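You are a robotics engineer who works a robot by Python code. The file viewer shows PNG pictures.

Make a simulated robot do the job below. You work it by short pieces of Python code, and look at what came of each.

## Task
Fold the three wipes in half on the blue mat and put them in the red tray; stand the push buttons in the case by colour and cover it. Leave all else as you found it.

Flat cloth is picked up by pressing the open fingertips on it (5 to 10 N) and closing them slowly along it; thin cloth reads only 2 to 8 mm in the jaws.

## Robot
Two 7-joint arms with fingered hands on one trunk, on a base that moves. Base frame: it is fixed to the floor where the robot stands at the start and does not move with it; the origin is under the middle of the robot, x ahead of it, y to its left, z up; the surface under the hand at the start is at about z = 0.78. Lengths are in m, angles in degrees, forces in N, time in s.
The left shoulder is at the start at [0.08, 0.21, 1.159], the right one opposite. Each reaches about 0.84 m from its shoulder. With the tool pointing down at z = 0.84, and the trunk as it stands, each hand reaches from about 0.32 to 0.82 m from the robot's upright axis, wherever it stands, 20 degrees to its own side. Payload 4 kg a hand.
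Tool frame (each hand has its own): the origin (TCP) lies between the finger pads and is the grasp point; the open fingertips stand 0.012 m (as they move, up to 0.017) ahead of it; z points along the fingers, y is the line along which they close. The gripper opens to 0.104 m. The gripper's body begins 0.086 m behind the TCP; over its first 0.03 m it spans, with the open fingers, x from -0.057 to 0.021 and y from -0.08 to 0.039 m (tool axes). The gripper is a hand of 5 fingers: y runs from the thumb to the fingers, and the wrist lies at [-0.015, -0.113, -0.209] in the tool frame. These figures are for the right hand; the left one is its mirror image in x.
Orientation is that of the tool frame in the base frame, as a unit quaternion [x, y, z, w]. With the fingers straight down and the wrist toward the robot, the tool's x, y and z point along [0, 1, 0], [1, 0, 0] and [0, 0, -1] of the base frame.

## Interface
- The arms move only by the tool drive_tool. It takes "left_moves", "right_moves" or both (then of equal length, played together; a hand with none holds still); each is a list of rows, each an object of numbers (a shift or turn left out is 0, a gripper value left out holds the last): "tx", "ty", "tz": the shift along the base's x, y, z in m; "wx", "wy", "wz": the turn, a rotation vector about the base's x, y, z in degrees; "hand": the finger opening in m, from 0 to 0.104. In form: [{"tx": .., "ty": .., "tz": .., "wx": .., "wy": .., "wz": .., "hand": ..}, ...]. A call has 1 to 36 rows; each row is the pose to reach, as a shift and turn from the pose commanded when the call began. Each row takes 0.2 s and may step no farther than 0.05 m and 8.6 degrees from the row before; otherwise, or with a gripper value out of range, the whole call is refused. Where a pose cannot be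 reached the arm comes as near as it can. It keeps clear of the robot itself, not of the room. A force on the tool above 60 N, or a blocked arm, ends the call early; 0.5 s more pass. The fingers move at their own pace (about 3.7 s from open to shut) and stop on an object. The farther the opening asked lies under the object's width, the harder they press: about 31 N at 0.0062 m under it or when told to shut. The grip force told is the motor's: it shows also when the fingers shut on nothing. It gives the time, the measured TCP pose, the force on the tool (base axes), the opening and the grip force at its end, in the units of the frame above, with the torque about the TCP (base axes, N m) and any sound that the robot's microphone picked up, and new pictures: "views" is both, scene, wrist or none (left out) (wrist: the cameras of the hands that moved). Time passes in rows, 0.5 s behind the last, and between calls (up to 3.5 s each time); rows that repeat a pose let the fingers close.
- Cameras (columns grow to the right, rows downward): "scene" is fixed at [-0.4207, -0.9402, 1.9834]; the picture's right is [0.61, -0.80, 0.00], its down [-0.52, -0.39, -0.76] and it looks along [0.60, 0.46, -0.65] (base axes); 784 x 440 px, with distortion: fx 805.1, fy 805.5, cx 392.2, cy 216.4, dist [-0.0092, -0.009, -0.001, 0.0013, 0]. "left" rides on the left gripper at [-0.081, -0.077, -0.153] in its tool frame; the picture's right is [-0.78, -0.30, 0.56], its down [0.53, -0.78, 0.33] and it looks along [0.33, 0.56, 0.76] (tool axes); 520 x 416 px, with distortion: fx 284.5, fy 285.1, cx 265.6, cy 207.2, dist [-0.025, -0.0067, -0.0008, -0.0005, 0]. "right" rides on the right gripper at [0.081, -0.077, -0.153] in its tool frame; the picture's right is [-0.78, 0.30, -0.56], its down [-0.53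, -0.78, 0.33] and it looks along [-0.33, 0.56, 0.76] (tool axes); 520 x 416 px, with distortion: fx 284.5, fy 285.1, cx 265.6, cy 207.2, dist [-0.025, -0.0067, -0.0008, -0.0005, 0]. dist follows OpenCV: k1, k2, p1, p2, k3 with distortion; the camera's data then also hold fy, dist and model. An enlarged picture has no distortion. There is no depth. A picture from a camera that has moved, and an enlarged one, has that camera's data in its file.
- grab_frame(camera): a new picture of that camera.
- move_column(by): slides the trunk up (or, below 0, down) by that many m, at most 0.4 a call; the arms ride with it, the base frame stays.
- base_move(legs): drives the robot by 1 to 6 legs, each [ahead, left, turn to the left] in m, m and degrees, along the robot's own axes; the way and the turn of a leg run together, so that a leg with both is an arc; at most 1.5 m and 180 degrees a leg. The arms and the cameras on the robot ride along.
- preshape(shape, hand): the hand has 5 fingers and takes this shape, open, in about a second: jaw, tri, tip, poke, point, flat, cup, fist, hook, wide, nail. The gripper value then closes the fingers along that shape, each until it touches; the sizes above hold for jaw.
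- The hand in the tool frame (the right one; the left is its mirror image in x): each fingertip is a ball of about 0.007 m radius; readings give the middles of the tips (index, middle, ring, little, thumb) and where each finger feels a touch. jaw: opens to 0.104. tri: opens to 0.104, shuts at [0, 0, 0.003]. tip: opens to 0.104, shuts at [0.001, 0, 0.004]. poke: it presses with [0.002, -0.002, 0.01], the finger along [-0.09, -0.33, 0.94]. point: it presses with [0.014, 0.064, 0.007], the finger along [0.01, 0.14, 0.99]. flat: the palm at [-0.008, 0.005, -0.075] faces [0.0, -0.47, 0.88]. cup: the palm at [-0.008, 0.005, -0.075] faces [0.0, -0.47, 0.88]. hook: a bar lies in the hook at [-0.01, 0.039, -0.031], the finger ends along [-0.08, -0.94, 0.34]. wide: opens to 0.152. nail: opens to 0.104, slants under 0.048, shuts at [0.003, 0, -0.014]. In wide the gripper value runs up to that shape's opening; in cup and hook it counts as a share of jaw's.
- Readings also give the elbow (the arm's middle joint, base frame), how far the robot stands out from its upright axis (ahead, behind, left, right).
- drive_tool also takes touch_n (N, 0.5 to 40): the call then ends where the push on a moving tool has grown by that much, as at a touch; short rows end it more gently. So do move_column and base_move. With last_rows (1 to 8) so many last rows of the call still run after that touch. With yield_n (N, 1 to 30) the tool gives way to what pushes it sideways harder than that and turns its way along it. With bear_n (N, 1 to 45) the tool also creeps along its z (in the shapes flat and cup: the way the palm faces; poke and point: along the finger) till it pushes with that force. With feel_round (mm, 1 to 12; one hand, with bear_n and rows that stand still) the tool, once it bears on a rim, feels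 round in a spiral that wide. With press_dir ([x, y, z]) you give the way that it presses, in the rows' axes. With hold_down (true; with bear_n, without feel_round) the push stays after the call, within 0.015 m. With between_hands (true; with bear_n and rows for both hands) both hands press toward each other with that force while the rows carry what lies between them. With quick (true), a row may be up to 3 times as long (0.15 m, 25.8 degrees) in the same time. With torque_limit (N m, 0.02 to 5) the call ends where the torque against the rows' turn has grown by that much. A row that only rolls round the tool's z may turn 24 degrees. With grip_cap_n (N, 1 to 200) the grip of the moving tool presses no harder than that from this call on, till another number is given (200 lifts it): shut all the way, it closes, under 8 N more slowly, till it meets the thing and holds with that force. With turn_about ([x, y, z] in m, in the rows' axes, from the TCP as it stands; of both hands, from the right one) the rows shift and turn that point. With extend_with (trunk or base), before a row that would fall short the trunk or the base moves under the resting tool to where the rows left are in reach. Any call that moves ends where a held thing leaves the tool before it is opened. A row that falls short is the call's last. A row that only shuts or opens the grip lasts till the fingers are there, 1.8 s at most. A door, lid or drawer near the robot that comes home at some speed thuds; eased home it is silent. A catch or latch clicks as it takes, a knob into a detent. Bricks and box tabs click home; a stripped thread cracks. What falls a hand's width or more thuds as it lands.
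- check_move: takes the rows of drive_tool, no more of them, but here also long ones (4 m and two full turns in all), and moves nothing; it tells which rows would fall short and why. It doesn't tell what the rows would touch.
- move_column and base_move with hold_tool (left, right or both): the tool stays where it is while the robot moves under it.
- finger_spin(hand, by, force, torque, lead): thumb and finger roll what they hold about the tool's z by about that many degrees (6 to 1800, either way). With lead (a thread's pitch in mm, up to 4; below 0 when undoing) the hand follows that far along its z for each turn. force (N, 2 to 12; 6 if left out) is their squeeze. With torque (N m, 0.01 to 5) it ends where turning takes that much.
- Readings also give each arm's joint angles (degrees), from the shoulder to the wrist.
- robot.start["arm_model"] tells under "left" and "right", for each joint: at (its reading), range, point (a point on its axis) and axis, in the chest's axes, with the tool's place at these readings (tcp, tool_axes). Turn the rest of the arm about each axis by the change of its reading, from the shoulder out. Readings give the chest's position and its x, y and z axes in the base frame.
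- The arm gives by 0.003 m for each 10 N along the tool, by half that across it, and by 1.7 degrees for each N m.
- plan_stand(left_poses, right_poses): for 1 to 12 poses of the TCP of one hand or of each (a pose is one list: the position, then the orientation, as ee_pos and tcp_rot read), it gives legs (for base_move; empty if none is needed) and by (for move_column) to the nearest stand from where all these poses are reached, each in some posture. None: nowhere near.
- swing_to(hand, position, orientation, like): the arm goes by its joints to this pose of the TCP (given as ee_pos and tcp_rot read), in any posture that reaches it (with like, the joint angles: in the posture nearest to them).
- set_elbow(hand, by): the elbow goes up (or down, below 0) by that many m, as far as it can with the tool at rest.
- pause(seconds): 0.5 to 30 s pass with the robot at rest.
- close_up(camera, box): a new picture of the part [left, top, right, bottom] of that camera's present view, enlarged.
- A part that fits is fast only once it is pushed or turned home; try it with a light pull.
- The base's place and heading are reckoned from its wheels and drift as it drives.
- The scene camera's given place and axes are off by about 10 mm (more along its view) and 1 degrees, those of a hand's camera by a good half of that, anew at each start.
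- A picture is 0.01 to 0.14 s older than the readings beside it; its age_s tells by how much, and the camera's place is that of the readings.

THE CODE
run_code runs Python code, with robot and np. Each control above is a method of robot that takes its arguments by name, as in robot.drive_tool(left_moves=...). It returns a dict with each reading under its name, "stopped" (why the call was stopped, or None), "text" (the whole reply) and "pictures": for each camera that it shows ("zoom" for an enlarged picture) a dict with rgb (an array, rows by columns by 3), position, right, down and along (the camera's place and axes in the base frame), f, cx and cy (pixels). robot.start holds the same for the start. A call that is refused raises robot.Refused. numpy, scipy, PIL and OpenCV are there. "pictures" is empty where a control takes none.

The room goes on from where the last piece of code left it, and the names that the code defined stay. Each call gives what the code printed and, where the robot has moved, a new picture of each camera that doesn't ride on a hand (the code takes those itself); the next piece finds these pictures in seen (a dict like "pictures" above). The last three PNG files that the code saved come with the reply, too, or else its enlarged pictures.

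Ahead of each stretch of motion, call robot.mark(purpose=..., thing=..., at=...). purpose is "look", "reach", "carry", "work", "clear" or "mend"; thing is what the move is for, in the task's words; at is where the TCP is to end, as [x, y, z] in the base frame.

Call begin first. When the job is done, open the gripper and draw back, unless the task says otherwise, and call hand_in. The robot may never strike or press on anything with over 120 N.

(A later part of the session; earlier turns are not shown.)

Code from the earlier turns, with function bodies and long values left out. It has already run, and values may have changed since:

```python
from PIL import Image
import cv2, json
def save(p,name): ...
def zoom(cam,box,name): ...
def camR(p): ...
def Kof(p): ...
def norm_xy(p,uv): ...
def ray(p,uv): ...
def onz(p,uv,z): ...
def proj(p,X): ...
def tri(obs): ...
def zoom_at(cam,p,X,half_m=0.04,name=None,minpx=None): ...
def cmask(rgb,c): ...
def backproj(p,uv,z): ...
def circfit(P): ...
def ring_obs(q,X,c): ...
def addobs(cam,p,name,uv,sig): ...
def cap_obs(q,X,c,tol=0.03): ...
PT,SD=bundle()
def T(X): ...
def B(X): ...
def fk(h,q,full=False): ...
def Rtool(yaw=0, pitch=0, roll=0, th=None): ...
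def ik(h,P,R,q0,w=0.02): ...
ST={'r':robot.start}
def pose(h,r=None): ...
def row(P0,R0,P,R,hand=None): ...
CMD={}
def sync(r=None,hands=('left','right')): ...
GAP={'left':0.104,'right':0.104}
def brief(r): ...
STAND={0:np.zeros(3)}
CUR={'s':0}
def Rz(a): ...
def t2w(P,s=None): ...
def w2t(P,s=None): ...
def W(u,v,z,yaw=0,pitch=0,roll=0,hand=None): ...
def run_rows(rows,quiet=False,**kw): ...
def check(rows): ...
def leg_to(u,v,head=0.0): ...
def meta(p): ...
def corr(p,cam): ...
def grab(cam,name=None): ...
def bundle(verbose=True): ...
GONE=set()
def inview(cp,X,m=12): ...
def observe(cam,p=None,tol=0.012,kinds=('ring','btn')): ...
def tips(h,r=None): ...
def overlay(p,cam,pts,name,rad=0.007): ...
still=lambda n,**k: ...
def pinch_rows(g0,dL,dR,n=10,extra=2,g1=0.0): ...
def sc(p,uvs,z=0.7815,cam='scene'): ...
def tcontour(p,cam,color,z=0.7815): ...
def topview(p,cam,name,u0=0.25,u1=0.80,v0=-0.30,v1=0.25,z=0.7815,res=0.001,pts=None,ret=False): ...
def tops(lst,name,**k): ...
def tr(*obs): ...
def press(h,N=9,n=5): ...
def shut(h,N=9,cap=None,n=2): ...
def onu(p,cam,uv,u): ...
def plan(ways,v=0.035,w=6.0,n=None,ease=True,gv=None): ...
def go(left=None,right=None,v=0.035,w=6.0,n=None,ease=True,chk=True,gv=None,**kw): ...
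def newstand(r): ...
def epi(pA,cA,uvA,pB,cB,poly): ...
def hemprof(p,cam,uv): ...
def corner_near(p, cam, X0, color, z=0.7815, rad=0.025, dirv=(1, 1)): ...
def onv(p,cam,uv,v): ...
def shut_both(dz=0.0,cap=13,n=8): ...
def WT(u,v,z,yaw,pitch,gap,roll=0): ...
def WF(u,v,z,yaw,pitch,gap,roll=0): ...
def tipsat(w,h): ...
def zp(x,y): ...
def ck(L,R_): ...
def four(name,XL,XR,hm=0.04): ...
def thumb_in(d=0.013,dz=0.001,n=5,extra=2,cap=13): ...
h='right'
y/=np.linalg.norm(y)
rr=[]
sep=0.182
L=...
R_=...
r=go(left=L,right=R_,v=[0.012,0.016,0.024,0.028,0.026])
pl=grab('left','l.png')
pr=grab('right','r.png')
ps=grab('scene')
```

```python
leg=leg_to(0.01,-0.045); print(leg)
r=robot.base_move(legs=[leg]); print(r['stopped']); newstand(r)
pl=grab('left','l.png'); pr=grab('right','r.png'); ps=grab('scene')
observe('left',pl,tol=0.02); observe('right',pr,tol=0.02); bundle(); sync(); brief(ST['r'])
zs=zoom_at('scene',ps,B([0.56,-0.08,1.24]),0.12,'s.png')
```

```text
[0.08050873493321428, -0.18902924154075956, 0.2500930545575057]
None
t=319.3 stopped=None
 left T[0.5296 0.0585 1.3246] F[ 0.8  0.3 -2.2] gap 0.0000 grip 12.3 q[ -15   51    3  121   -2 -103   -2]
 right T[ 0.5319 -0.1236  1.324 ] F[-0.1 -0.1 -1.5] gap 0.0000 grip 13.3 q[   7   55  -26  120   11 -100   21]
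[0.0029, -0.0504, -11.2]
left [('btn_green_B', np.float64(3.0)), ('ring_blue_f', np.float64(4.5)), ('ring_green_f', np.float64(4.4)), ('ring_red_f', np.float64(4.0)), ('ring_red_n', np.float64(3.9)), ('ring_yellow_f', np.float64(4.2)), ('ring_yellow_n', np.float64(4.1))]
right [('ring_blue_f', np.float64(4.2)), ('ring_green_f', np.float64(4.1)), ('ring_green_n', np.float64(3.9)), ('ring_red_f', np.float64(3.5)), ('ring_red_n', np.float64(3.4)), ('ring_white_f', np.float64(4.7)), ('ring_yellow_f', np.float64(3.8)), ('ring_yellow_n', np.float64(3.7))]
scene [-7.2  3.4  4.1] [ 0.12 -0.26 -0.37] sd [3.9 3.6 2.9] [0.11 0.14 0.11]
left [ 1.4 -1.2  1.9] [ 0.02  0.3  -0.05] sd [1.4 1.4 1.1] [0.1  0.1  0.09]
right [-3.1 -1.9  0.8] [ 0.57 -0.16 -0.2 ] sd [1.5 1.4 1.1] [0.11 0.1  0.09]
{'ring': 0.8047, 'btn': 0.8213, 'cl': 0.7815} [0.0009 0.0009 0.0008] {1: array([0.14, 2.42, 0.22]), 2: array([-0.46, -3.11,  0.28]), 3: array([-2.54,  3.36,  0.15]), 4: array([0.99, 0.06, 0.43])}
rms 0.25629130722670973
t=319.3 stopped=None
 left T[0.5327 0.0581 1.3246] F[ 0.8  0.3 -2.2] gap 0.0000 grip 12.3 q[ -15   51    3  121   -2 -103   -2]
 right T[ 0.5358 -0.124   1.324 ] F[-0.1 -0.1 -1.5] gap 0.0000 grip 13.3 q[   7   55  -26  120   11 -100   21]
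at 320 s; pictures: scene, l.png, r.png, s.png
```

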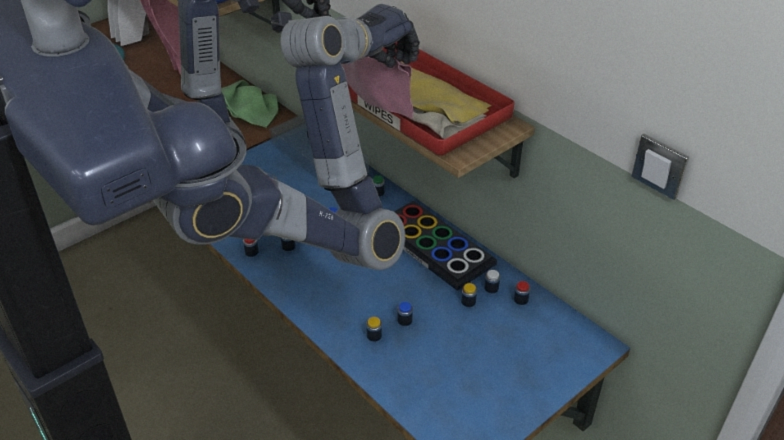

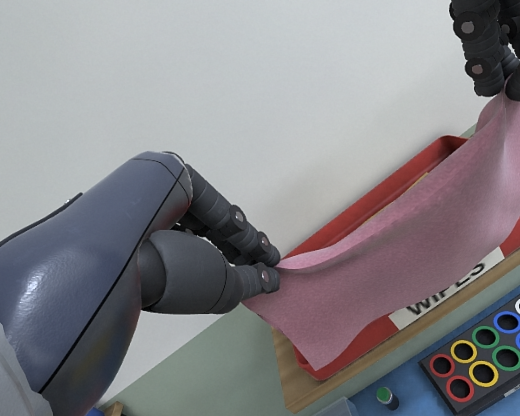

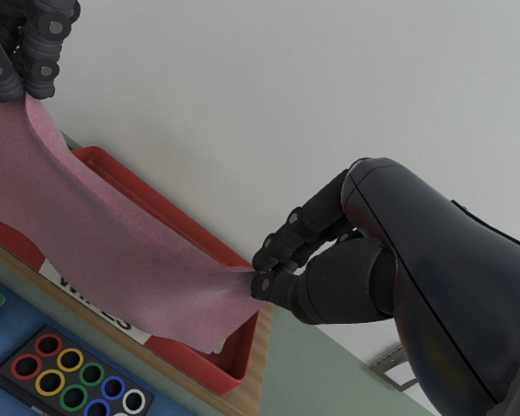

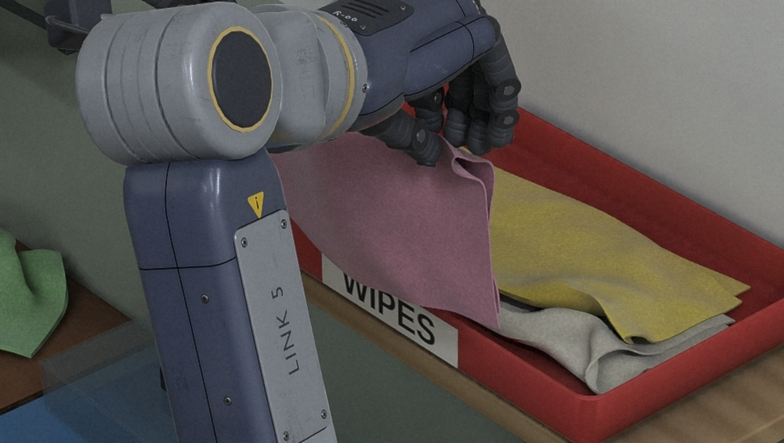

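```python
print('near',tr((zs,'scene',(499,330)),(pr,'right',(208,356))))
for u in(0.535,0.545,0.555): print(u,[onu(pl,'left',uv,u).round(3).tolist() for uv in[(315,372),(380,322),(460,283)]],[onu(pr,'right',uv,u).round(3).tolist() for uv in[(20,240),(90,302),(208,356)]])
print(onv(zs,'scene',(499,295),-0.148))
L=[W(0.60,0.054,1.328,-12,33),W(0.68,0.049,1.322,-12,35),W(0.726,0.046,1.298,-12,37),W(0.731,0.046,1.275,-12,37),W(0.725,0.046,1.258,-12,37),W(0.713,0.046,1.243,-12,35)]
R_=[W(0.602,-0.127,1.328,12,33),W(0.681,-0.132,1.322,12,35),W(0.726,-0.134,1.298,12,37),W(0.731,-0.134,1.275,12,37),W(0.725,-0.134,1.258,12,37),W(0.715,-0.134,1.243,12,35)]
r=go(left=L,right=R_,v=[0.02,0.02,0.016,0.009,0.007,0.007])
pl=grab('left','l.png'); pr=grab('right','r.png'); ps=grab('scene')
zs=zoom_at('scene',ps,B([0.71,-0.11,1.19]),0.08,'s.png')
```

```text
near (array([ 0.5585, -0.1462,  1.2012]), [0.001, 0.001])
0.535 [[0.535, 0.096, 1.21], [0.535, 0.027, 1.216], [0.535, -0.039, 1.202]] [[0.535, 0.027, 1.212], [0.535, -0.04, 1.202], [0.535, -0.137, 1.227]]
0.545 [[0.545, 0.101, 1.198], [0.545, 0.029, 1.204], [0.545, -0.042, 1.189]] [[0.545, 0.033, 1.199], [0.545, -0.038, 1.189], [0.545, -0.141, 1.216]]
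0.555 [[0.555, 0.106, 1.185], [0.555, 0.03, 1.192], [0.555, -0.045, 1.175]] [[0.555, 0.039, 1.187], [0.555, -0.036, 1.175], [0.555, -0.145, 1.204]]
[ 0.5571 -0.148   1.2259]
t=325.0 stopped=None
 left T[0.7123 0.0478 1.2429] F[ 0.5  0.4 -1.2] gap 0.0000 grip 12.8 q[-12  48   5  85   3 -61  -6]
 right T[ 0.7149 -0.1328  1.2431] F[ 1.7 -1.   0.8] gap 0.0000 grip 12.8 q[  8  51 -26  85  10 -59  12]
at 327 s; pictures: scene, l.png, r.png, s.png
```

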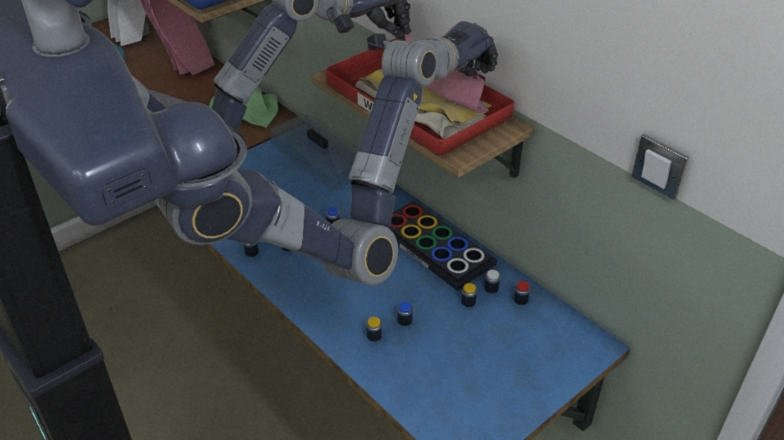

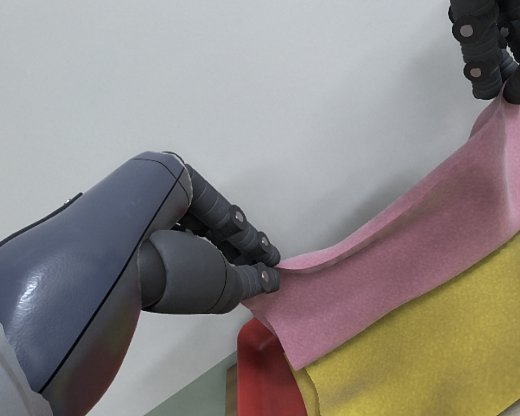

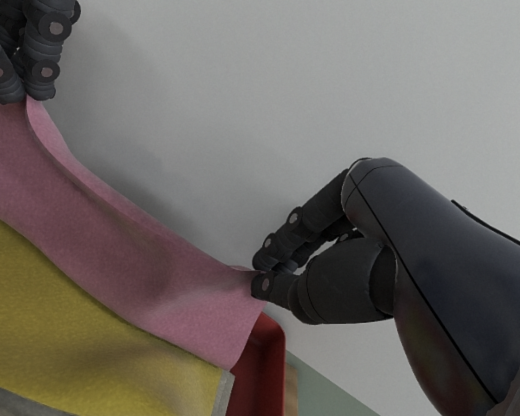

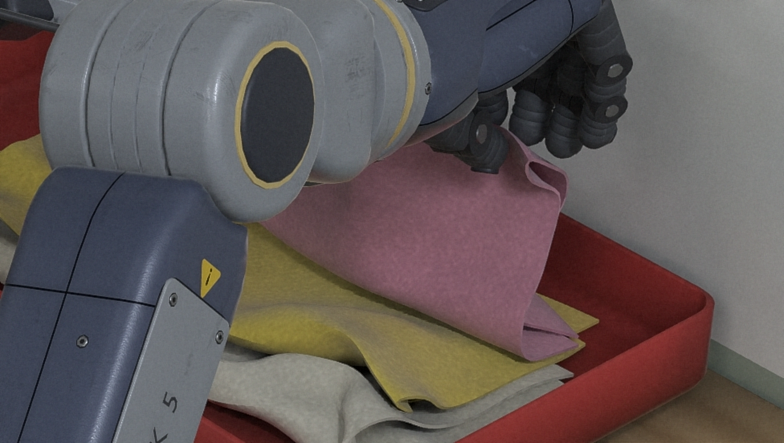

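```python
print(sc(zs,[(578,337),(530,360)],1.151).round(3))
L=[W(0.688,0.046,1.226,-12,32),W(0.658,0.046,1.202,-12,27),W(0.636,0.046,1.182,-12,22)]
R_=[W(0.691,-0.134,1.227,12,32),W(0.663,-0.134,1.206,12,27),W(0.641,-0.134,1.189,12,22)]
r=go(left=L,right=R_,v=0.008)
pl=grab('left','l.png'); pr=grab('right','r.png'); ps=grab('scene')
zs=zoom_at('scene',ps,B([0.68,-0.11,1.17]),0.08,'s.png')
```

```text
[[ 0.74  -0.157  1.151]
 [ 0.716 -0.156  1.151]]
t=330.8 stopped=None
 left T[0.6361 0.0475 1.1818] F[ 2.1 -0.3 -1.2] gap 0.0000 grip 12.8 q[-13  40   4  97   1 -77  -4]
 right T[ 0.6406 -0.1318  1.1888] F[ 1.1 -1.2 -1.4] gap 0.0000 grip 13.3 q[  9  44 -27  96  10 -77  13]
at 331 s; pictures: scene, l.png, r.png, s.png
```

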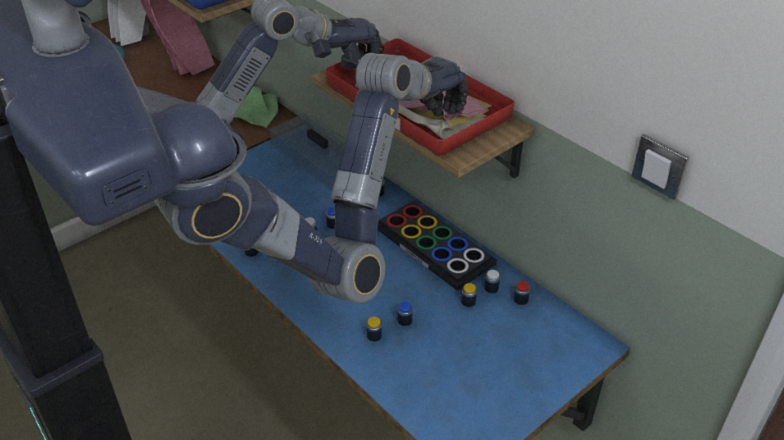

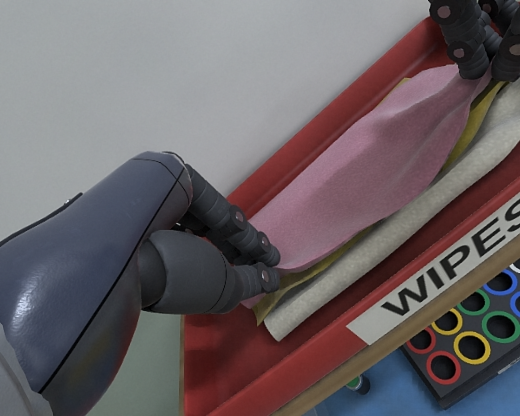

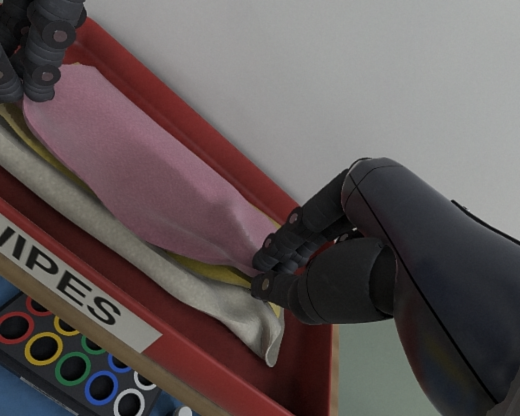

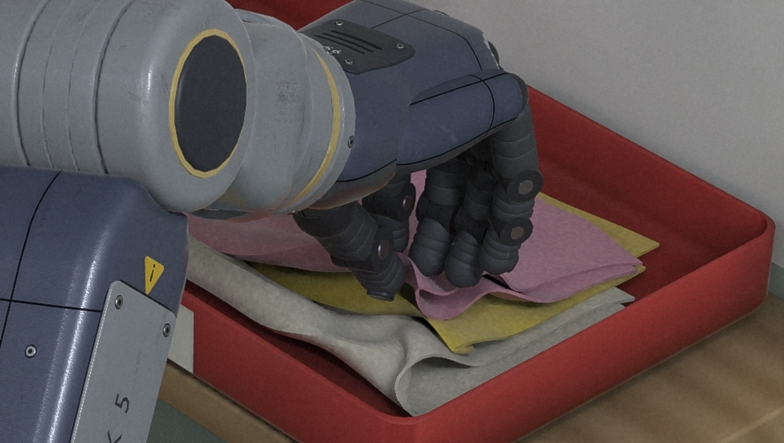

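```python
r=go(left=[W(0.628,0.046,1.177,-12,20)],right=[W(0.632,-0.134,1.185,12,20)],v=0.005)
robot.mark(purpose='clear',thing='pink wipe',at=list(map(float,B([0.59,-0.04,1.235]))))
L=[WT(0.611,0.049,1.174,-12,19,0.014),WT(0.599,0.050,1.183,-12,18,0.022),WT(0.588,0.052,1.202,-12,19,0.028),WT(0.570,0.056,1.225,-12,22,0.034)]
R_=[WT(0.615,-0.137,1.182,12,19,0.014),WT(0.602,-0.138,1.188,12,18,0.022),WT(0.588,-0.139,1.204,12,19,0.028),WT(0.570,-0.141,1.225,12,22,0.034)]
r=go(left=L,right=R_,v=0.012,gv=0.005)
pl=grab('left'); pr=grab('right'); ps=grab('scene')
zs=zoom_at('scene',ps,B([0.69,-0.11,1.17]),0.07,'s.png')
tops([(pl,'left'),(pr,'right')],'top.png',u0=0.56,u1=0.79,v0=-0.22,v1=0.14,z=1.156,res=0.0005)
```

```text
t=331.9 stopped=None
 left T[0.6277 0.0476 1.1768] F[ 0.9 -0.3 -1.9] gap 0.0000 grip 13.3 q[-14  39   4  98   0 -80  -3]
 right T[ 0.6321 -0.1323  1.1852] F[ 1.5 -1.4  0.1] gap 0.0000 grip 12.9 q[  9  44 -27  97  10 -79  13]
t=334.4 stopped=None
 left T[0.5912 0.0532 1.2371] F[ 2.4  1.1 -1.4] gap 0.0331 grip 0.0 q[-14  44   4 107   0 -92  -3]
 right T[ 0.5907 -0.1346  1.2373] F[ 1.7 -2.2 -3.2] gap 0.0356 grip 0.1 q[  9  48 -27 107  11 -90  16]
at 334 s; pictures: scene, s.png, top.png
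```

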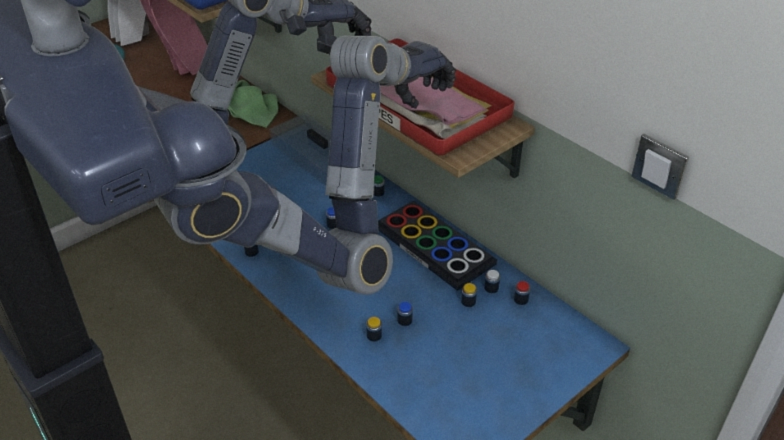

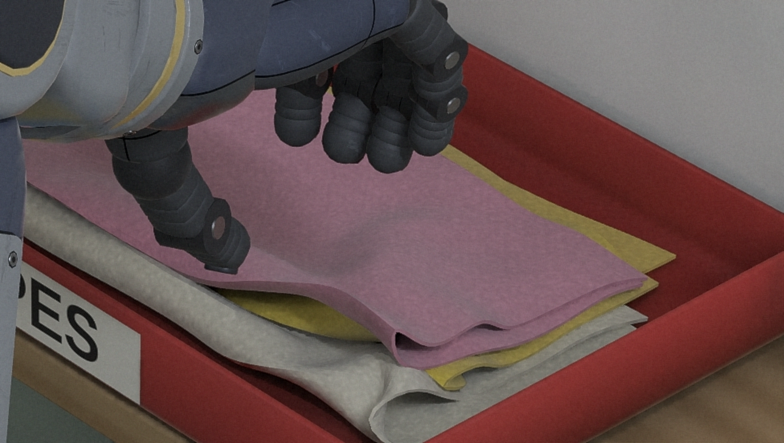

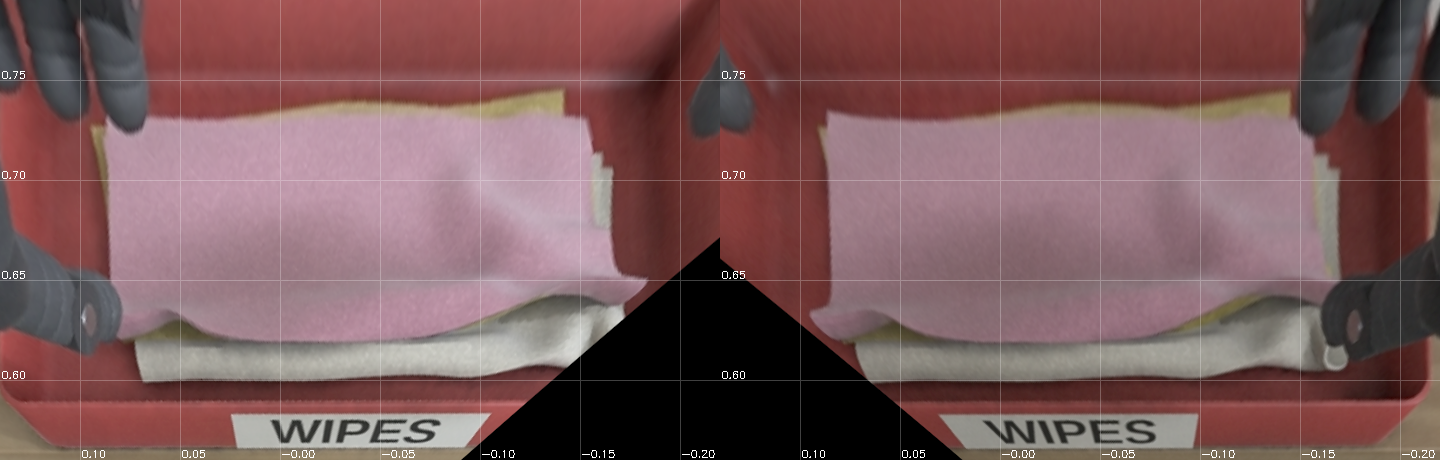

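```python
for n in PT:
    if n[:3] in('btn','rin'): print(n,T(PT[n]).round(4))
print(ST['r']['chest position'],ST['r']['trunk travel left (down, up)'])
```

```text
btn_blue_L [0.5668 0.1171 0.8213]
btn_blue_M [ 0.4951 -0.2046  0.8213]
btn_green_B [0.7179 0.1378 0.8213]
btn_green_L [0.4475 0.1236 0.8213]
btn_red_L [0.3774 0.1622 0.8213]
btn_red_R [ 0.7108 -0.3185  0.8213]
btn_white_L [0.5068 0.122  0.8213]
btn_white_R [ 0.6889 -0.2572  0.8213]
btn_yellow_M [ 0.4233 -0.1947  0.8213]
btn_yellow_R [ 0.6262 -0.2519  0.8213]
ring_blue_f [ 0.7152 -0.1299  0.8047]
ring_blue_n [ 0.6672 -0.13    0.8047]
ring_green_f [ 0.715  -0.0819  0.8047]
ring_green_n [ 0.6671 -0.082   0.8047]
ring_red_f [0.7147 0.014  0.8047]
ring_red_n [0.6667 0.0139 0.8047]
ring_white_f [ 0.7154 -0.1778  0.8047]
ring_white_n [ 0.6674 -0.178   0.8047]
ring_yellow_f [ 0.7149 -0.034   0.8047]
ring_yellow_n [ 0.6669 -0.0341  0.8047]
[0.0076, -0.0484, 1.3482] [-0.723, 0.117]
at 334 s; pictures: none, as the robot has not moved
```

```python
zc1=zoom_at('right',corr(pr,'right'),B([0.69,-0.08,0.80]),0.09,'zc1.png'); zc2=zoom_at('scene',ps,B([0.69,-0.16,0.80]),0.06,'zc2.png'); zc3=zoom_at('scene',ps,B([0.69,0.15,0.95]),0.2,'zc3.png')
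def chest(r=None,dz=0):
    r=r or ST['r']; return np.array(r['chest position'])+[0,0,dz],np.array(r['chest axes']).T
def sim(h,w,q0,dz=0):
    c,A=chest(dz=dz); q,e1,e2=ik(h,A.T@(w[0]-c),A.T@w[1],np.array(q0,float)); P,R,pts,ax=fk(h,q,True)
    return q,e1,e2,np.array([T(t2w(c+A@p)) for p in pts])
S={n[5:]:T(PT[n]) for n in PT if n.startswith('ring')}; BT={n[4:]:T(PT[n]) for n in PT if n.startswith('btn')}
for dz in(-0.19,-0.25):
  print('dz',dz)
  for h,sg,lst in(('left',-1,['red_L','green_L','blue_L','green_B','red_f','green_f','blue_n','white_n']),('right',1,['yellow_M','blue_M','yellow_R','red_R','white_f','blue_f','yellow_f','red_n'])):
    for n in lst:
        X=BT.get(n,S.get(n)); q0=[0,40,15*-sg,90,15*-sg,-80,20*sg]
        q,e1,e2,pts=sim(h,W(X[0],X[1],0.82,40*sg,4),q0,dz); print(h,n,q.round(),round(e1,1),round(e2,1),'wrist',pts[5].round(3),'elb',pts[3].round(2))
```

```text
dz -0.19
left red_L [  4.  -4.  20. 122.  37. -96. -52.] 0.0 0.0 wrist [0.289 0.256 1.021] elb [0.06 0.16 0.86]
left green_L [ -1.   7.  13. 112.  29. -91. -44.] 0.0 0.0 wrist [0.359 0.217 1.021] elb [0.11 0.16 0.86]
left blue_L [ -1.  28.  10.  86.  25. -85. -45.] 0.0 0.0 wrist [0.479 0.211 1.021] elb [0.22 0.16 0.88]
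left green_B [  3.  58.  12.  37.  23. -68. -56.] 0.0 0.0 wrist [0.63  0.231 1.021] elb [0.34 0.18 0.98]
left red_f [-10.  56.   9.  39.  19. -62. -42.] 0.0 0.0 wrist [0.626 0.108 1.021] elb [0.33 0.13 0.98]
left green_f [-18.  62.   7.  29.  14. -54. -32.] 0.0 0.0 wrist [0.627 0.012 1.021] elb [0.34 0.09 1.  ]
left blue_n [-24.  54.   4.  43.  11. -58. -22.] 0.0 0.0 wrist [ 0.579 -0.036  1.021] elb [0.3  0.07 0.96]
left white_n [-29.  59.   3.  34.   8. -53. -17.] 0.0 0.0 wrist [ 0.579 -0.084  1.021] elb [0.31 0.05 0.99]
right yellow_M [ 12.   2.  -4. 117.  29. -89. -41.] 0.0 0.0 wrist [ 0.335 -0.288  1.021] elb [ 0.08 -0.25  0.86]
right blue_M [ 15.  15.  -8. 103.  31. -87. -40.] 0.0 0.0 wrist [ 0.407 -0.298  1.021] elb [ 0.15 -0.27  0.86]
right yellow_R [ 15.  38.  -4.  69.  34. -80. -48.] 0.0 0.0 wrist [ 0.538 -0.346  1.021] elb [ 0.26 -0.3   0.91]
right red_R [ 15.  60.   7.  32.  30. -71. -64.] 0.0 0.0 wrist [ 0.622 -0.412  1.021] elb [ 0.34 -0.32  0.99]
right white_f [  3.  55.  -1.  41.  29. -66. -46.] 0.0 0.0 wrist [ 0.627 -0.271  1.021] elb [ 0.33 -0.26  0.97]
right blue_f [ -2.  55.  -3.  41.  28. -63. -41.] 0.0 0.0 wrist [ 0.627 -0.224  1.021] elb [ 0.33 -0.25  0.97]
right yellow_f [-12.  59.  -4.  34.  23. -56. -31.] 0.0 0.0 wrist [ 0.627 -0.128  1.021] elb [ 0.34 -0.2   0.99]
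right red_n [-15.  51. -12.  49.  21. -60. -19.] 0.0 0.0 wrist [ 0.578 -0.08   1.021] elb [ 0.31 -0.2   0.95]
dz -0.25
left red_L [   6.    7.   19.  128.   37. -110.  -45.] 0.0 0.0 wrist [0.289 0.256 1.021] elb [0.11 0.16 0.8 ]
left green_L [  -0.   16.   12.  117.   29. -103.  -38.] 0.0 0.0 wrist [0.359 0.217 1.021] elb [0.16 0.16 0.8 ]
left blue_L [ -0.  34.   9.  90.  25. -94. -40.] 0.0 0.0 wrist [0.479 0.211 1.021] elb [0.24 0.16 0.84]
left green_B [  3.  61.  11.  42.  22. -76. -51.] 0.0 0.0 wrist [0.63  0.231 1.021] elb [0.35 0.18 0.94]
left red_f [-10.  60.   7.  44.  18. -70. -38.] 0.0 0.0 wrist [0.626 0.108 1.021] elb [0.34 0.12 0.93]
left green_f [-18.  65.   6.  35.  13. -63. -28.] 0.0 0.0 wrist [0.627 0.012 1.021] elb [0.34 0.08 0.95]
left blue_n [-24.  58.   3.  48.  10. -67. -19.] 0.0 0.0 wrist [ 0.579 -0.036  1.021] elb [0.32 0.07 0.92]
left white_n [-29.  62.   2.  39.   8. -62. -15.] 0.0 0.0 wrist [ 0.579 -0.084  1.021] elb [0.32 0.04 0.94]
right yellow_M [  15.   11.   -6.  123.   31. -101.  -33.] 0.0 0.0 wrist [ 0.335 -0.288  1.021] elb [ 0.13 -0.27  0.8 ]
right blue_M [ 15.  23.  -8. 107.  32. -97. -33.] 0.0 0.0 wrist [ 0.407 -0.298  1.021] elb [ 0.19 -0.28  0.81]
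right yellow_R [ 14.  44.  -4.  73.  33. -88. -43.] 0.0 0.0 wrist [ 0.538 -0.346  1.021] elb [ 0.28 -0.3   0.87]
right red_R [ 15.  63.   5.  38.  30. -79. -58.] 0.0 0.0 wrist [ 0.622 -0.412  1.021] elb [ 0.35 -0.32  0.94]
right white_f [  3.  59.  -1.  46.  28. -74. -42.] 0.0 0.0 wrist [ 0.627 -0.272  1.021] elb [ 0.34 -0.26  0.92]
right blue_f [ -2.  59.  -3.  46.  27. -71. -37.] 0.0 0.0 wrist [ 0.627 -0.224  1.021] elb [ 0.34 -0.25  0.93]
right yellow_f [-11.  62.  -5.  40.  22. -65. -27.] 0.0 0.0 wrist [ 0.627 -0.128  1.021] elb [ 0.35 -0.2   0.94]
right red_n [-14.  55. -11.  54.  21. -68. -16.] 0.0 0.0 wrist [ 0.578 -0.08   1.021] elb [ 0.32 -0.2   0.91]
at 334 s; pictures: zc1.png, zc2.png, zc3.png
```

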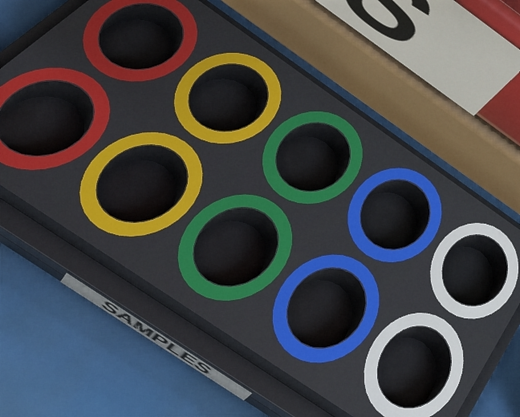

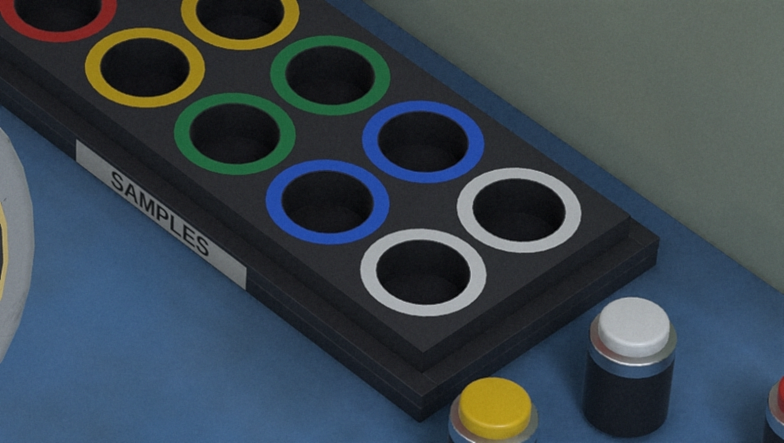

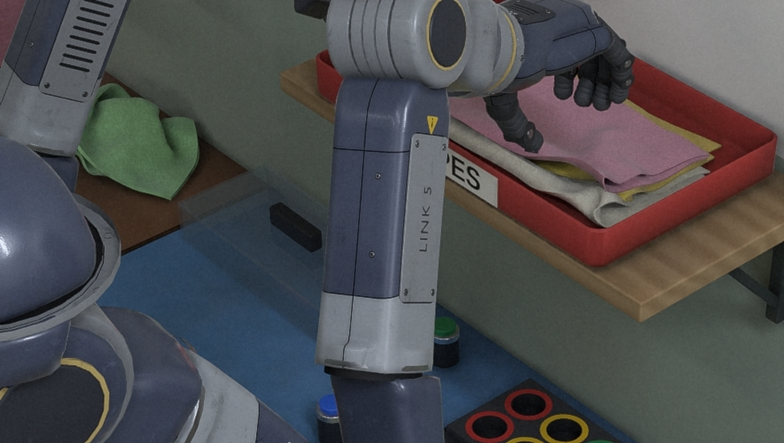

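```python
from PIL import ImageDraw
q=np.array(ST['r']['right_joint angles']); c,A=chest(); P,R,pts,ax=fk('right',q,True)
p6=t2w(c+A@pts[5]); a6=Rz(STAND[CUR['s']][2])@A@ax[5]
zw=zoom_at('scene',ps,p6,0.1); cw=corr(zw,'scene'); im=Image.fromarray(zw['rgb']); d=ImageDraw.Draw(im)
e1=np.cross(a6,[0,0,1]); e1/=np.linalg.norm(e1); e2=np.cross(a6,e1)
for off,col in((-0.05,'red'),(0,'lime'),(0.05,'cyan')):
    C=np.array([p6+a6*off+0.045*(np.cos(t)*e1+np.sin(t)*e2) for t in np.linspace(0,2*np.pi,40)]); d.line([tuple(x) for x in proj(cw,C)],fill=col)
im.save('w.png'); print(T(p6),T(a6))
zb=zoom_at('scene',ps,B([0.72,-0.22,1.08]),0.07,'zb.png')
```

```text
[ 0.4123 -0.1841  1.3902] [ 0.333  -0.9126  0.2372]
at 334 s; pictures: w.png, zb.png
```

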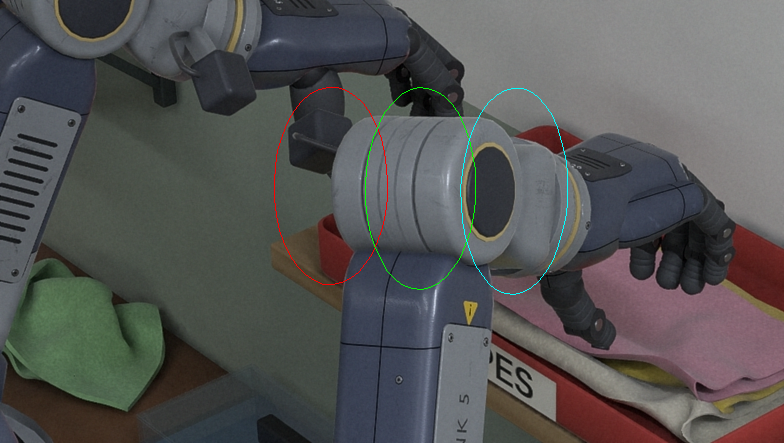

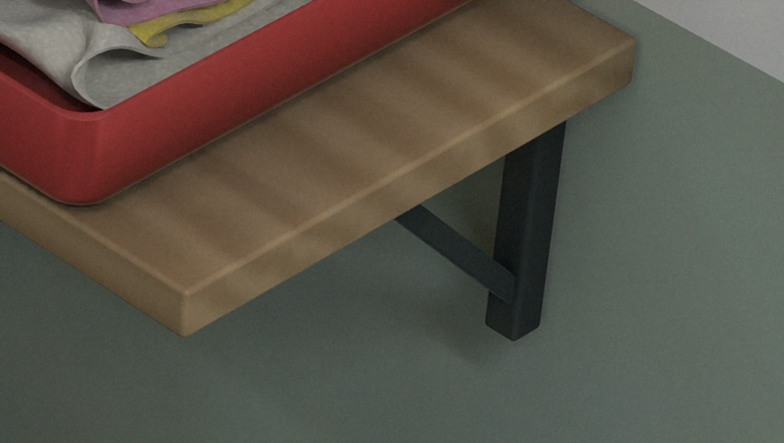

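```python
for u in(0.76,0.768): print(u,[onu(zb,'scene',uv,u).round(3).tolist() for uv in[(513,340),(486,323),(507,285)]])
for v in(-0.20,-0.21,-0.22): print(v,[onv(zb,'scene',uv,v).round(3).tolist() for uv in[(500,302),(395,218),(505,270),(420,207),(540,325)]])
print(onu(zb,'scene',(184,336),0.575),onu(zb,'scene',(184,293),0.575))
zr=zoom_at('scene',ps,B([0.66,-0.28,0.80]),0.04,'zr.png')
```

```text
0.76 [[0.76, -0.224, 1.015], [0.76, -0.212, 1.015], [0.76, -0.219, 1.035]]
0.768 [[0.768, -0.218, 1.007], [0.768, -0.206, 1.008], [0.768, -0.212, 1.027]]
-0.2 [[0.781, -0.2, 1.006], [0.722, -0.2, 1.07], [0.782, -0.2, 1.02], [0.734, -0.2, 1.069], [0.805, -0.2, 0.985]]
-0.21 [[0.768, -0.21, 1.019], [0.71, -0.21, 1.082], [0.769, -0.21, 1.032], [0.722, -0.21, 1.08], [0.792, -0.21, 0.997]]
-0.22 [[0.756, -0.22, 1.031], [0.698, -0.22, 1.093], [0.756, -0.22, 1.044], [0.71, -0.22, 1.092], [0.778, -0.22, 1.01]]
[ 0.575  -0.2474  1.1249] [ 0.575  -0.2462  1.1401]
at 334 s; pictures: zr.png
```

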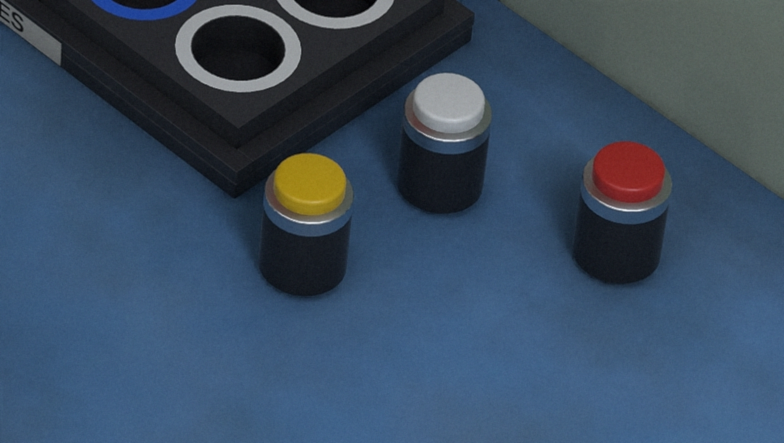

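```python
robot.mark(purpose='reach',thing='push buttons',at=list(map(float,B([0.718,0.138,0.816]))))
L=[W(0.535,0.075,1.228,-15,22),W(0.495,0.12,1.17,-22,18),W(0.49,0.16,1.11,-28,12)]
R_=[W(0.535,-0.158,1.228,15,22),W(0.495,-0.21,1.17,22,18),W(0.49,-0.26,1.11,28,12)]
r=go(left=L,right=R_,v=0.035)
r=robot.move_column(by=-0.19); sync(r); brief(r)
for h in('left','right'):
    r=robot.preshape(shape='tri',hand=h); ST['r']={**ST['r'],**r}; GAP[h]=r[h+'_finger_gap']; print(h,r[h+'_fingertips'],r[h+'_finger_gap'])
sync(); print(r['chest position'])
pl=grab('left','l.png'); pr=grab('right','r.png')
```

```text
t=337.0 stopped=None
 left T[0.4895 0.1615 1.1101] F[3.  0.1 0.1] gap 0.0331 grip 0.0 q[  4  21  15 116  29 -99 -33]
 right T[ 0.4894 -0.2581  1.11  ] F[-0.2  0.9 -0.5] gap 0.0356 grip 0.1 q[ 35  21 -18 116  38 -94 -26]
t=339.9 stopped=None
 left T[0.4889 0.1614 0.9214] F[ 1.4 -0.1 -0.4] gap 0.0331 grip 0.2 q[  2  21  17 116  29 -99 -34]
 right T[ 0.4888 -0.2579  0.9211] F[-2.1  0.1  0.4] gap 0.0356 grip 0.0 q[ 36  22 -20 116  38 -94 -25]
left [[-0.009, 0.0573, 0.003], [0.0088, 0.0581, 0.0041], [0.0248, -0.0078, -0.0519], [0.0363, -0.0091, -0.0566], [0.0005, -0.0586, 0.0016]] 0.1026
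right [[0.0075, 0.057, 0.0037], [-0.0088, 0.0588, 0.0036], [-0.0255, -0.0083, -0.0506], [-0.036, -0.0089, -0.0571], [0.0001, -0.0575, 0.003]] 0.0979
[0.0064, -0.0481, 1.1577]
at 342 s; pictures: scene, l.png, r.png
```

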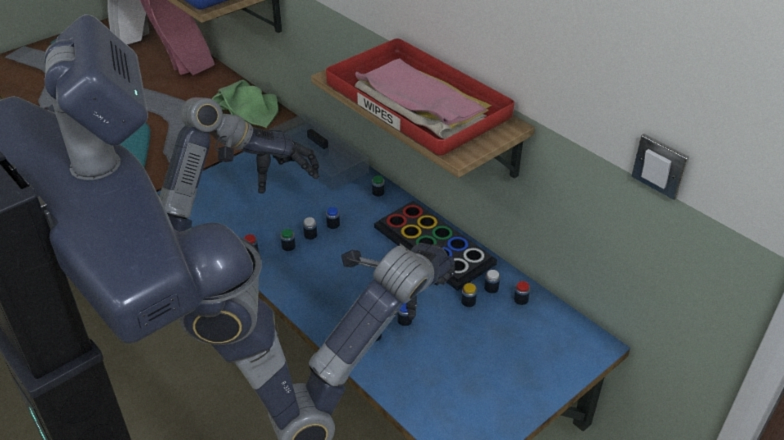

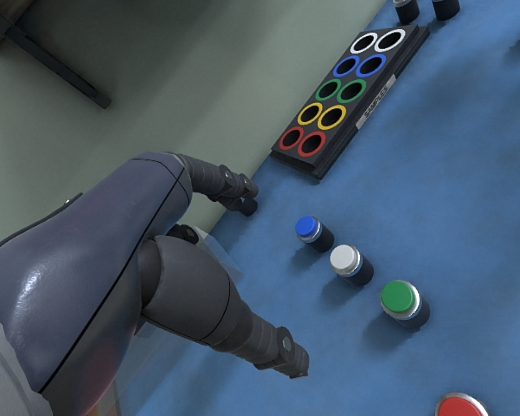

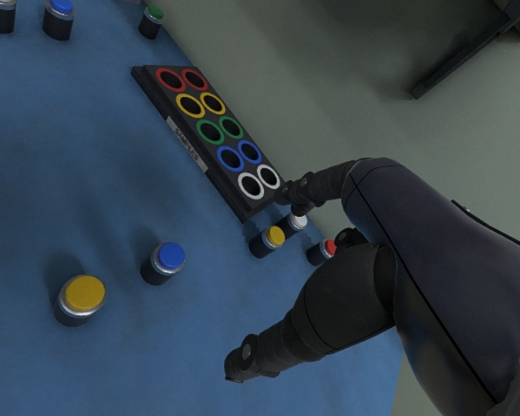

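```python
observe('left',pl); observe('right',pr); bundle(); sync()
S={n[5:]:T(PT[n]) for n in PT if n.startswith('ring')}; BT={n[4:]:T(PT[n]) for n in PT if n.startswith('btn')}
PI_=2.0; YAW={'left':-40,'right':40}; ZG_=0.8155; GO=0.046
def at(h,X,z,hand=None,yaw=None,pitch=None): return W(X[0],X[1],z,YAW[h] if yaw is None else yaw,PI_ if pitch is None else pitch,hand=hand)
robot.mark(purpose='reach',thing='green and white push buttons',at=list(map(float,B([*BT['green_B'][:2],ZG_]))))
L=[W(0.62,0.15,0.895,-35,6,hand=0.07),at('left',BT['green_B'],0.86,GO)]
R_=[W(0.60,-0.258,0.895,35,6,hand=0.07),at('right',BT['white_R'],0.86,GO)]
r=go(left=L,right=R_,v=0.026,gv=0.0055)
pl=grab('left','l.png'); pr=grab('right','r.png')
def see_btn(h,n,p=None,z=0.8213):
    p=p or grab(h); X=PT['btn_'+n].copy(); X[2]=z; q=zoom_at(h,corr(p,h),X); b=cap_obs(corr(q,h),X,n.split('_')[0],0.012)
    if b: print(h,n,'seen',T(b[2]).round(4),'map',T(X).round(4),'r',round(b[3],4),'sol',round(b[4],3))
    return q,(T(b[2]) if b else None)
qa,Xa=see_btn('left','green_B',pl); qb,Xb=see_btn('right','white_R',pr)
Image.fromarray(np.hstack([cv2.resize(x['rgb'],(520,416)) for x in(qa,qb)])).save('z.png')
print(r['left_fingertips'],r['right_fingertips'])
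```

```text
left [('btn_blue_L', np.float64(0.6)), ('btn_green_L', np.float64(0.2)), ('ring_blue_f', np.float64(0.5)), ('ring_blue_n', np.float64(0.5)), ('ring_green_f', np.float64(0.6)), ('ring_green_n', np.float64(0.6)), ('ring_red_f', np.float64(0.8)), ('ring_red_n', np.float64(0.6)), ('ring_white_f', np.float64(0.6)), ('ring_white_n', np.float64(0.4)), ('ring_yellow_f', np.float64(0.6)), ('ring_yellow_n', np.float64(0.6))]
right [('btn_blue_M', np.float64(0.7)), ('btn_yellow_M', np.float64(0.7)), ('btn_yellow_R', np.float64(1.0)), ('ring_blue_f', np.float64(0.6)), ('ring_blue_n', np.float64(0.7)), ('ring_green_f', np.float64(0.6)), ('ring_green_n', np.float64(0.7)), ('ring_red_f', np.float64(0.6)), ('ring_red_n', np.float64(0.7)), ('ring_white_f', np.float64(0.7)), ('ring_white_n', np.float64(0.6)), ('ring_yellow_f', np.float64(0.6)), ('ring_yellow_n', np.float64(0.7))]
scene [-6.6  3.1  3.8] [ 0.12 -0.27 -0.38] sd [3.7 3.4 2.7] [0.11 0.13 0.09]
left [ 1.2 -1.6  2. ] [-0.01  0.28 -0.05] sd [1.1 1.  1. ] [0.08 0.08 0.07]
right [-2.9 -2.2  1. ] [ 0.57 -0.18 -0.2 ] sd [1.1 1.  0.9] [0.08 0.08 0.07]
{'ring': 0.8046, 'btn': 0.8213, 'cl': 0.7815} [0.0009 0.0009 0.0007] {1: array([0.13, 2.52, 0.22]), 2: array([-0.43, -3.04,  0.28]), 3: array([-2.6 ,  3.46,  0.15]), 4: array([1.26, 0.29, 0.43])}
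rms 0.24968563072652206
t=345.0 stopped=None
 left T[0.7182 0.1383 0.8595] F[ 0.  -0.2 -0.4] gap 0.0446 grip 0.0 q[  4  61   8  40  22 -74 -51]
 right T[ 0.6895 -0.2568  0.86  ] F[-2.5 -0.2  0.4] gap 0.0425 grip 0.0 q[ 20  56 -21  51  44 -75 -43]
right white_R seen [ 0.6894 -0.2579  0.8213] map [ 0.6894 -0.2571  0.8213] r 0.0125 sol 0.956
[[-0.0089, 0.0298, 0.0045], [0.0092, 0.0294, 0.0041], [0.0259, -0.0063, -0.0558], [0.0362, -0.0079, -0.0619], [0.0004, -0.0306, 0.0029]] [[0.0079, 0.0265, 0.0032], [-0.0089, 0.0268, 0.0029], [-0.0248, -0.0063, -0.0558], [-0.0355, -0.0084, -0.063], [-0.0001, -0.0273, 0.0032]]
at 345 s; pictures: scene, l.png, r.png, z.png
```

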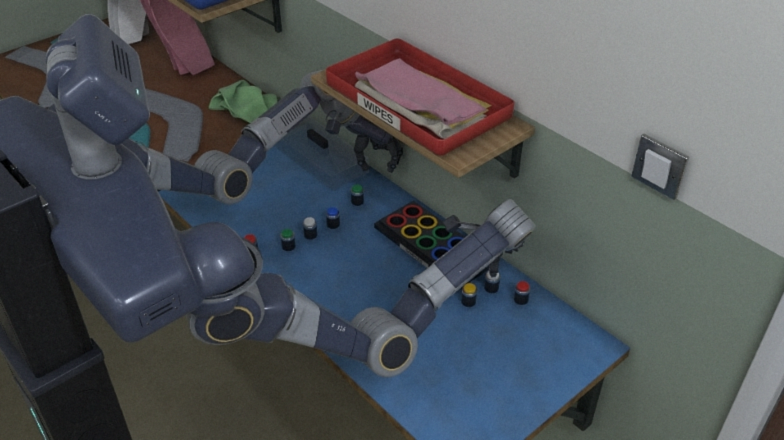

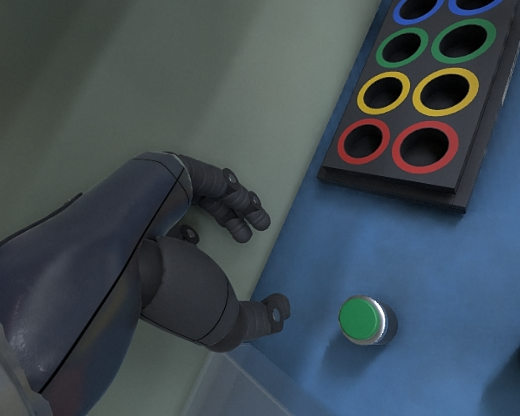

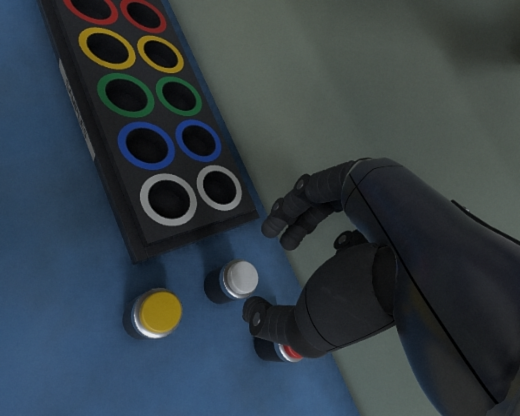

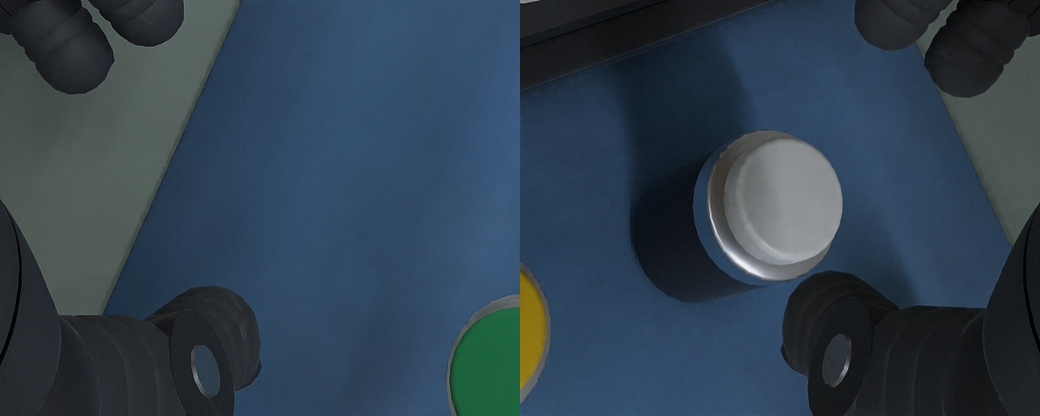

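```python
print(ST['r']['text'][-600:])
ps=grab('scene')
X0=B(sc(pl,[(360,319)],0.8213,'left')[0]); print(T(X0))
q=zoom_at('left',corr(pl,'left'),X0); b=cap_obs(corr(q,'left'),X0,'green',0.02); print('left cam',T(b[2]),b[3],b[4])
q2=zoom_at('scene',corr(ps,'scene'),X0); b2=cap_obs(corr(q2,'scene'),X0,'green',0.02); print('scene',T(b2[2]),b2[3],b2[4])
def survey(cam,p=None,names=None):
    p=p or grab(cam); cp=corr(p,cam); out={}
    for n in names or [k for k in PT if k[:3] in('btn','rin') and k not in GONE]:
        X=PT[n]
        if not inview(cp,X): continue
        q=zoom_at(cam,cp,X); cq=corr(q,cam); c=n.split('_')[1]
        if n[:3]=='btn':
            b=cap_obs(cq,X,c,0.03); out[n]=None if not b else (T(b[2])[:2]-T(X)[:2]).round(4).tolist()+[round(b[4],2)]
        else:
            b=ring_obs(cq,X,c); out[n]=None if not b else (T([*b[1],X[2]])[:2]-T(X)[:2]).round(4).tolist()+[round(b[3],4)]
    return out
for cam,p in(('scene',ps),('left',pl),('right',pr)): print(cam,survey(cam,p))
save(q,'z.png'); zoom_at('scene',ps,B([0.66,0.15,0.8]),0.12,'s.png');
```

```text
[-0.0089, 0.0268, 0.0029], [-0.0248, -0.0063, -0.0558], [-0.0355, -0.0084, -0.063], [-0.0001, -0.0273, 0.0032]]
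right_joint angles: [19.8, 55.7, -21.3, 51.4, 44.3, -74.9, -42.7]
right_elbow: [0.242, -0.397, 0.973]
left joints allow a turn about the tool's z of: [20.0, -110.0]
right joints allow a turn about the tool's z of: [130.0, -30.0]
trunk travel left (down, up): [-0.533, 0.307]
robot x, y, heading: [0.0029, -0.0502, -11.2]
stands out: [0.76, 0.27, 0.32, 0.36]
chest position: [0.008, -0.0485, 1.1577]
chest axes: [[0.9814, -0.192, -0.0035], [0.192, 0.9814, 0.0002], [0.0034, -0.0009, 1.0]]
[0.6593 0.1443 0.8213]
left cam [0.6597 0.1445 0.8213] 0.01260104116617354 0.9916846565923083
scene [0.6599 0.1437 0.8213] 0.010844702129015501 0.9863563402889246
scene {'btn_blue_L': [0.0001, 0.0, 0.99], 'btn_blue_M': None, 'btn_green_B': None, 'btn_green_L': [0.0003, -0.0001, 0.99], 'btn_red_L': [0.0025, 0.001, 0.96], 'btn_red_R': [-0.0, -0.0002, 0.99], 'btn_white_L': [0.0001, 0.0001, 0.98], 'btn_white_R': [-0.0013, -0.0007, 0.51], 'btn_yellow_M': None, 'btn_yellow_R': [-0.0002, -0.0002, 0.99], 'ring_blue_f': None, 'ring_blue_n': None, 'ring_green_f': None, 'ring_green_n': [0.0, 0.0001, np.float64(0.0001)], 'ring_red_f': [-0.0001, 0.0001, np.float64(0.0001)], 'ring_red_n': [-0.0001, 0.0001, np.float64(0.0001)], 'ring_white_f': None, 'ring_white_n': None, 'ring_yellow_f': [0.0, 0.0, np.float64(0.0001)], 'ring_yellow_n': [-0.0, 0.0001, np.float64(0.0001)]}
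left {'btn_green_B': None, 'ring_green_f': [-0.0, 0.0002, np.float64(0.0001)], 'ring_green_n': [-0.0, 0.0001, np.float64(0.0001)], 'ring_red_f': [-0.0001, 0.0003, np.float64(0.0001)], 'ring_red_n': [-0.0, 0.0002, np.float64(0.0001)], 'ring_yellow_f': [-0.0001, 0.0002, np.float64(0.0001)], 'ring_yellow_n': [0.0, 0.0002, np.float64(0.0001)]}
right {'btn_red_R': None, 'btn_white_R': [-0.0001, -0.0007, 0.97], 'btn_yellow_R': [0.0006, -0.0003, 0.99], 'ring_blue_f': [0.0008, -0.0002, np.float64(0.0001)], 'ring_blue_n': [0.0007, -0.0003, np.float64(0.0001)], 'ring_green_f': [0.0008, -0.0002, np.float64(0.0001)], 'ring_green_n': [0.0007, -0.0002, np.float64(0.0001)], 'ring_red_f': [0.0008, -0.0004, np.float64(0.0005)], 'ring_white_f': [0.0008, -0.0003, np.float64(0.0001)], 'ring_white_n': [0.0007, -0.0003, np.float64(0.0001)], 'ring_yellow_f': [0.0007, -0.0001, np.float64(0.0001)], 'ring_yellow_n': [0.0007, -0.0001, np.float64(0.0001)]}
at 345 s; pictures: z.png, s.png
```

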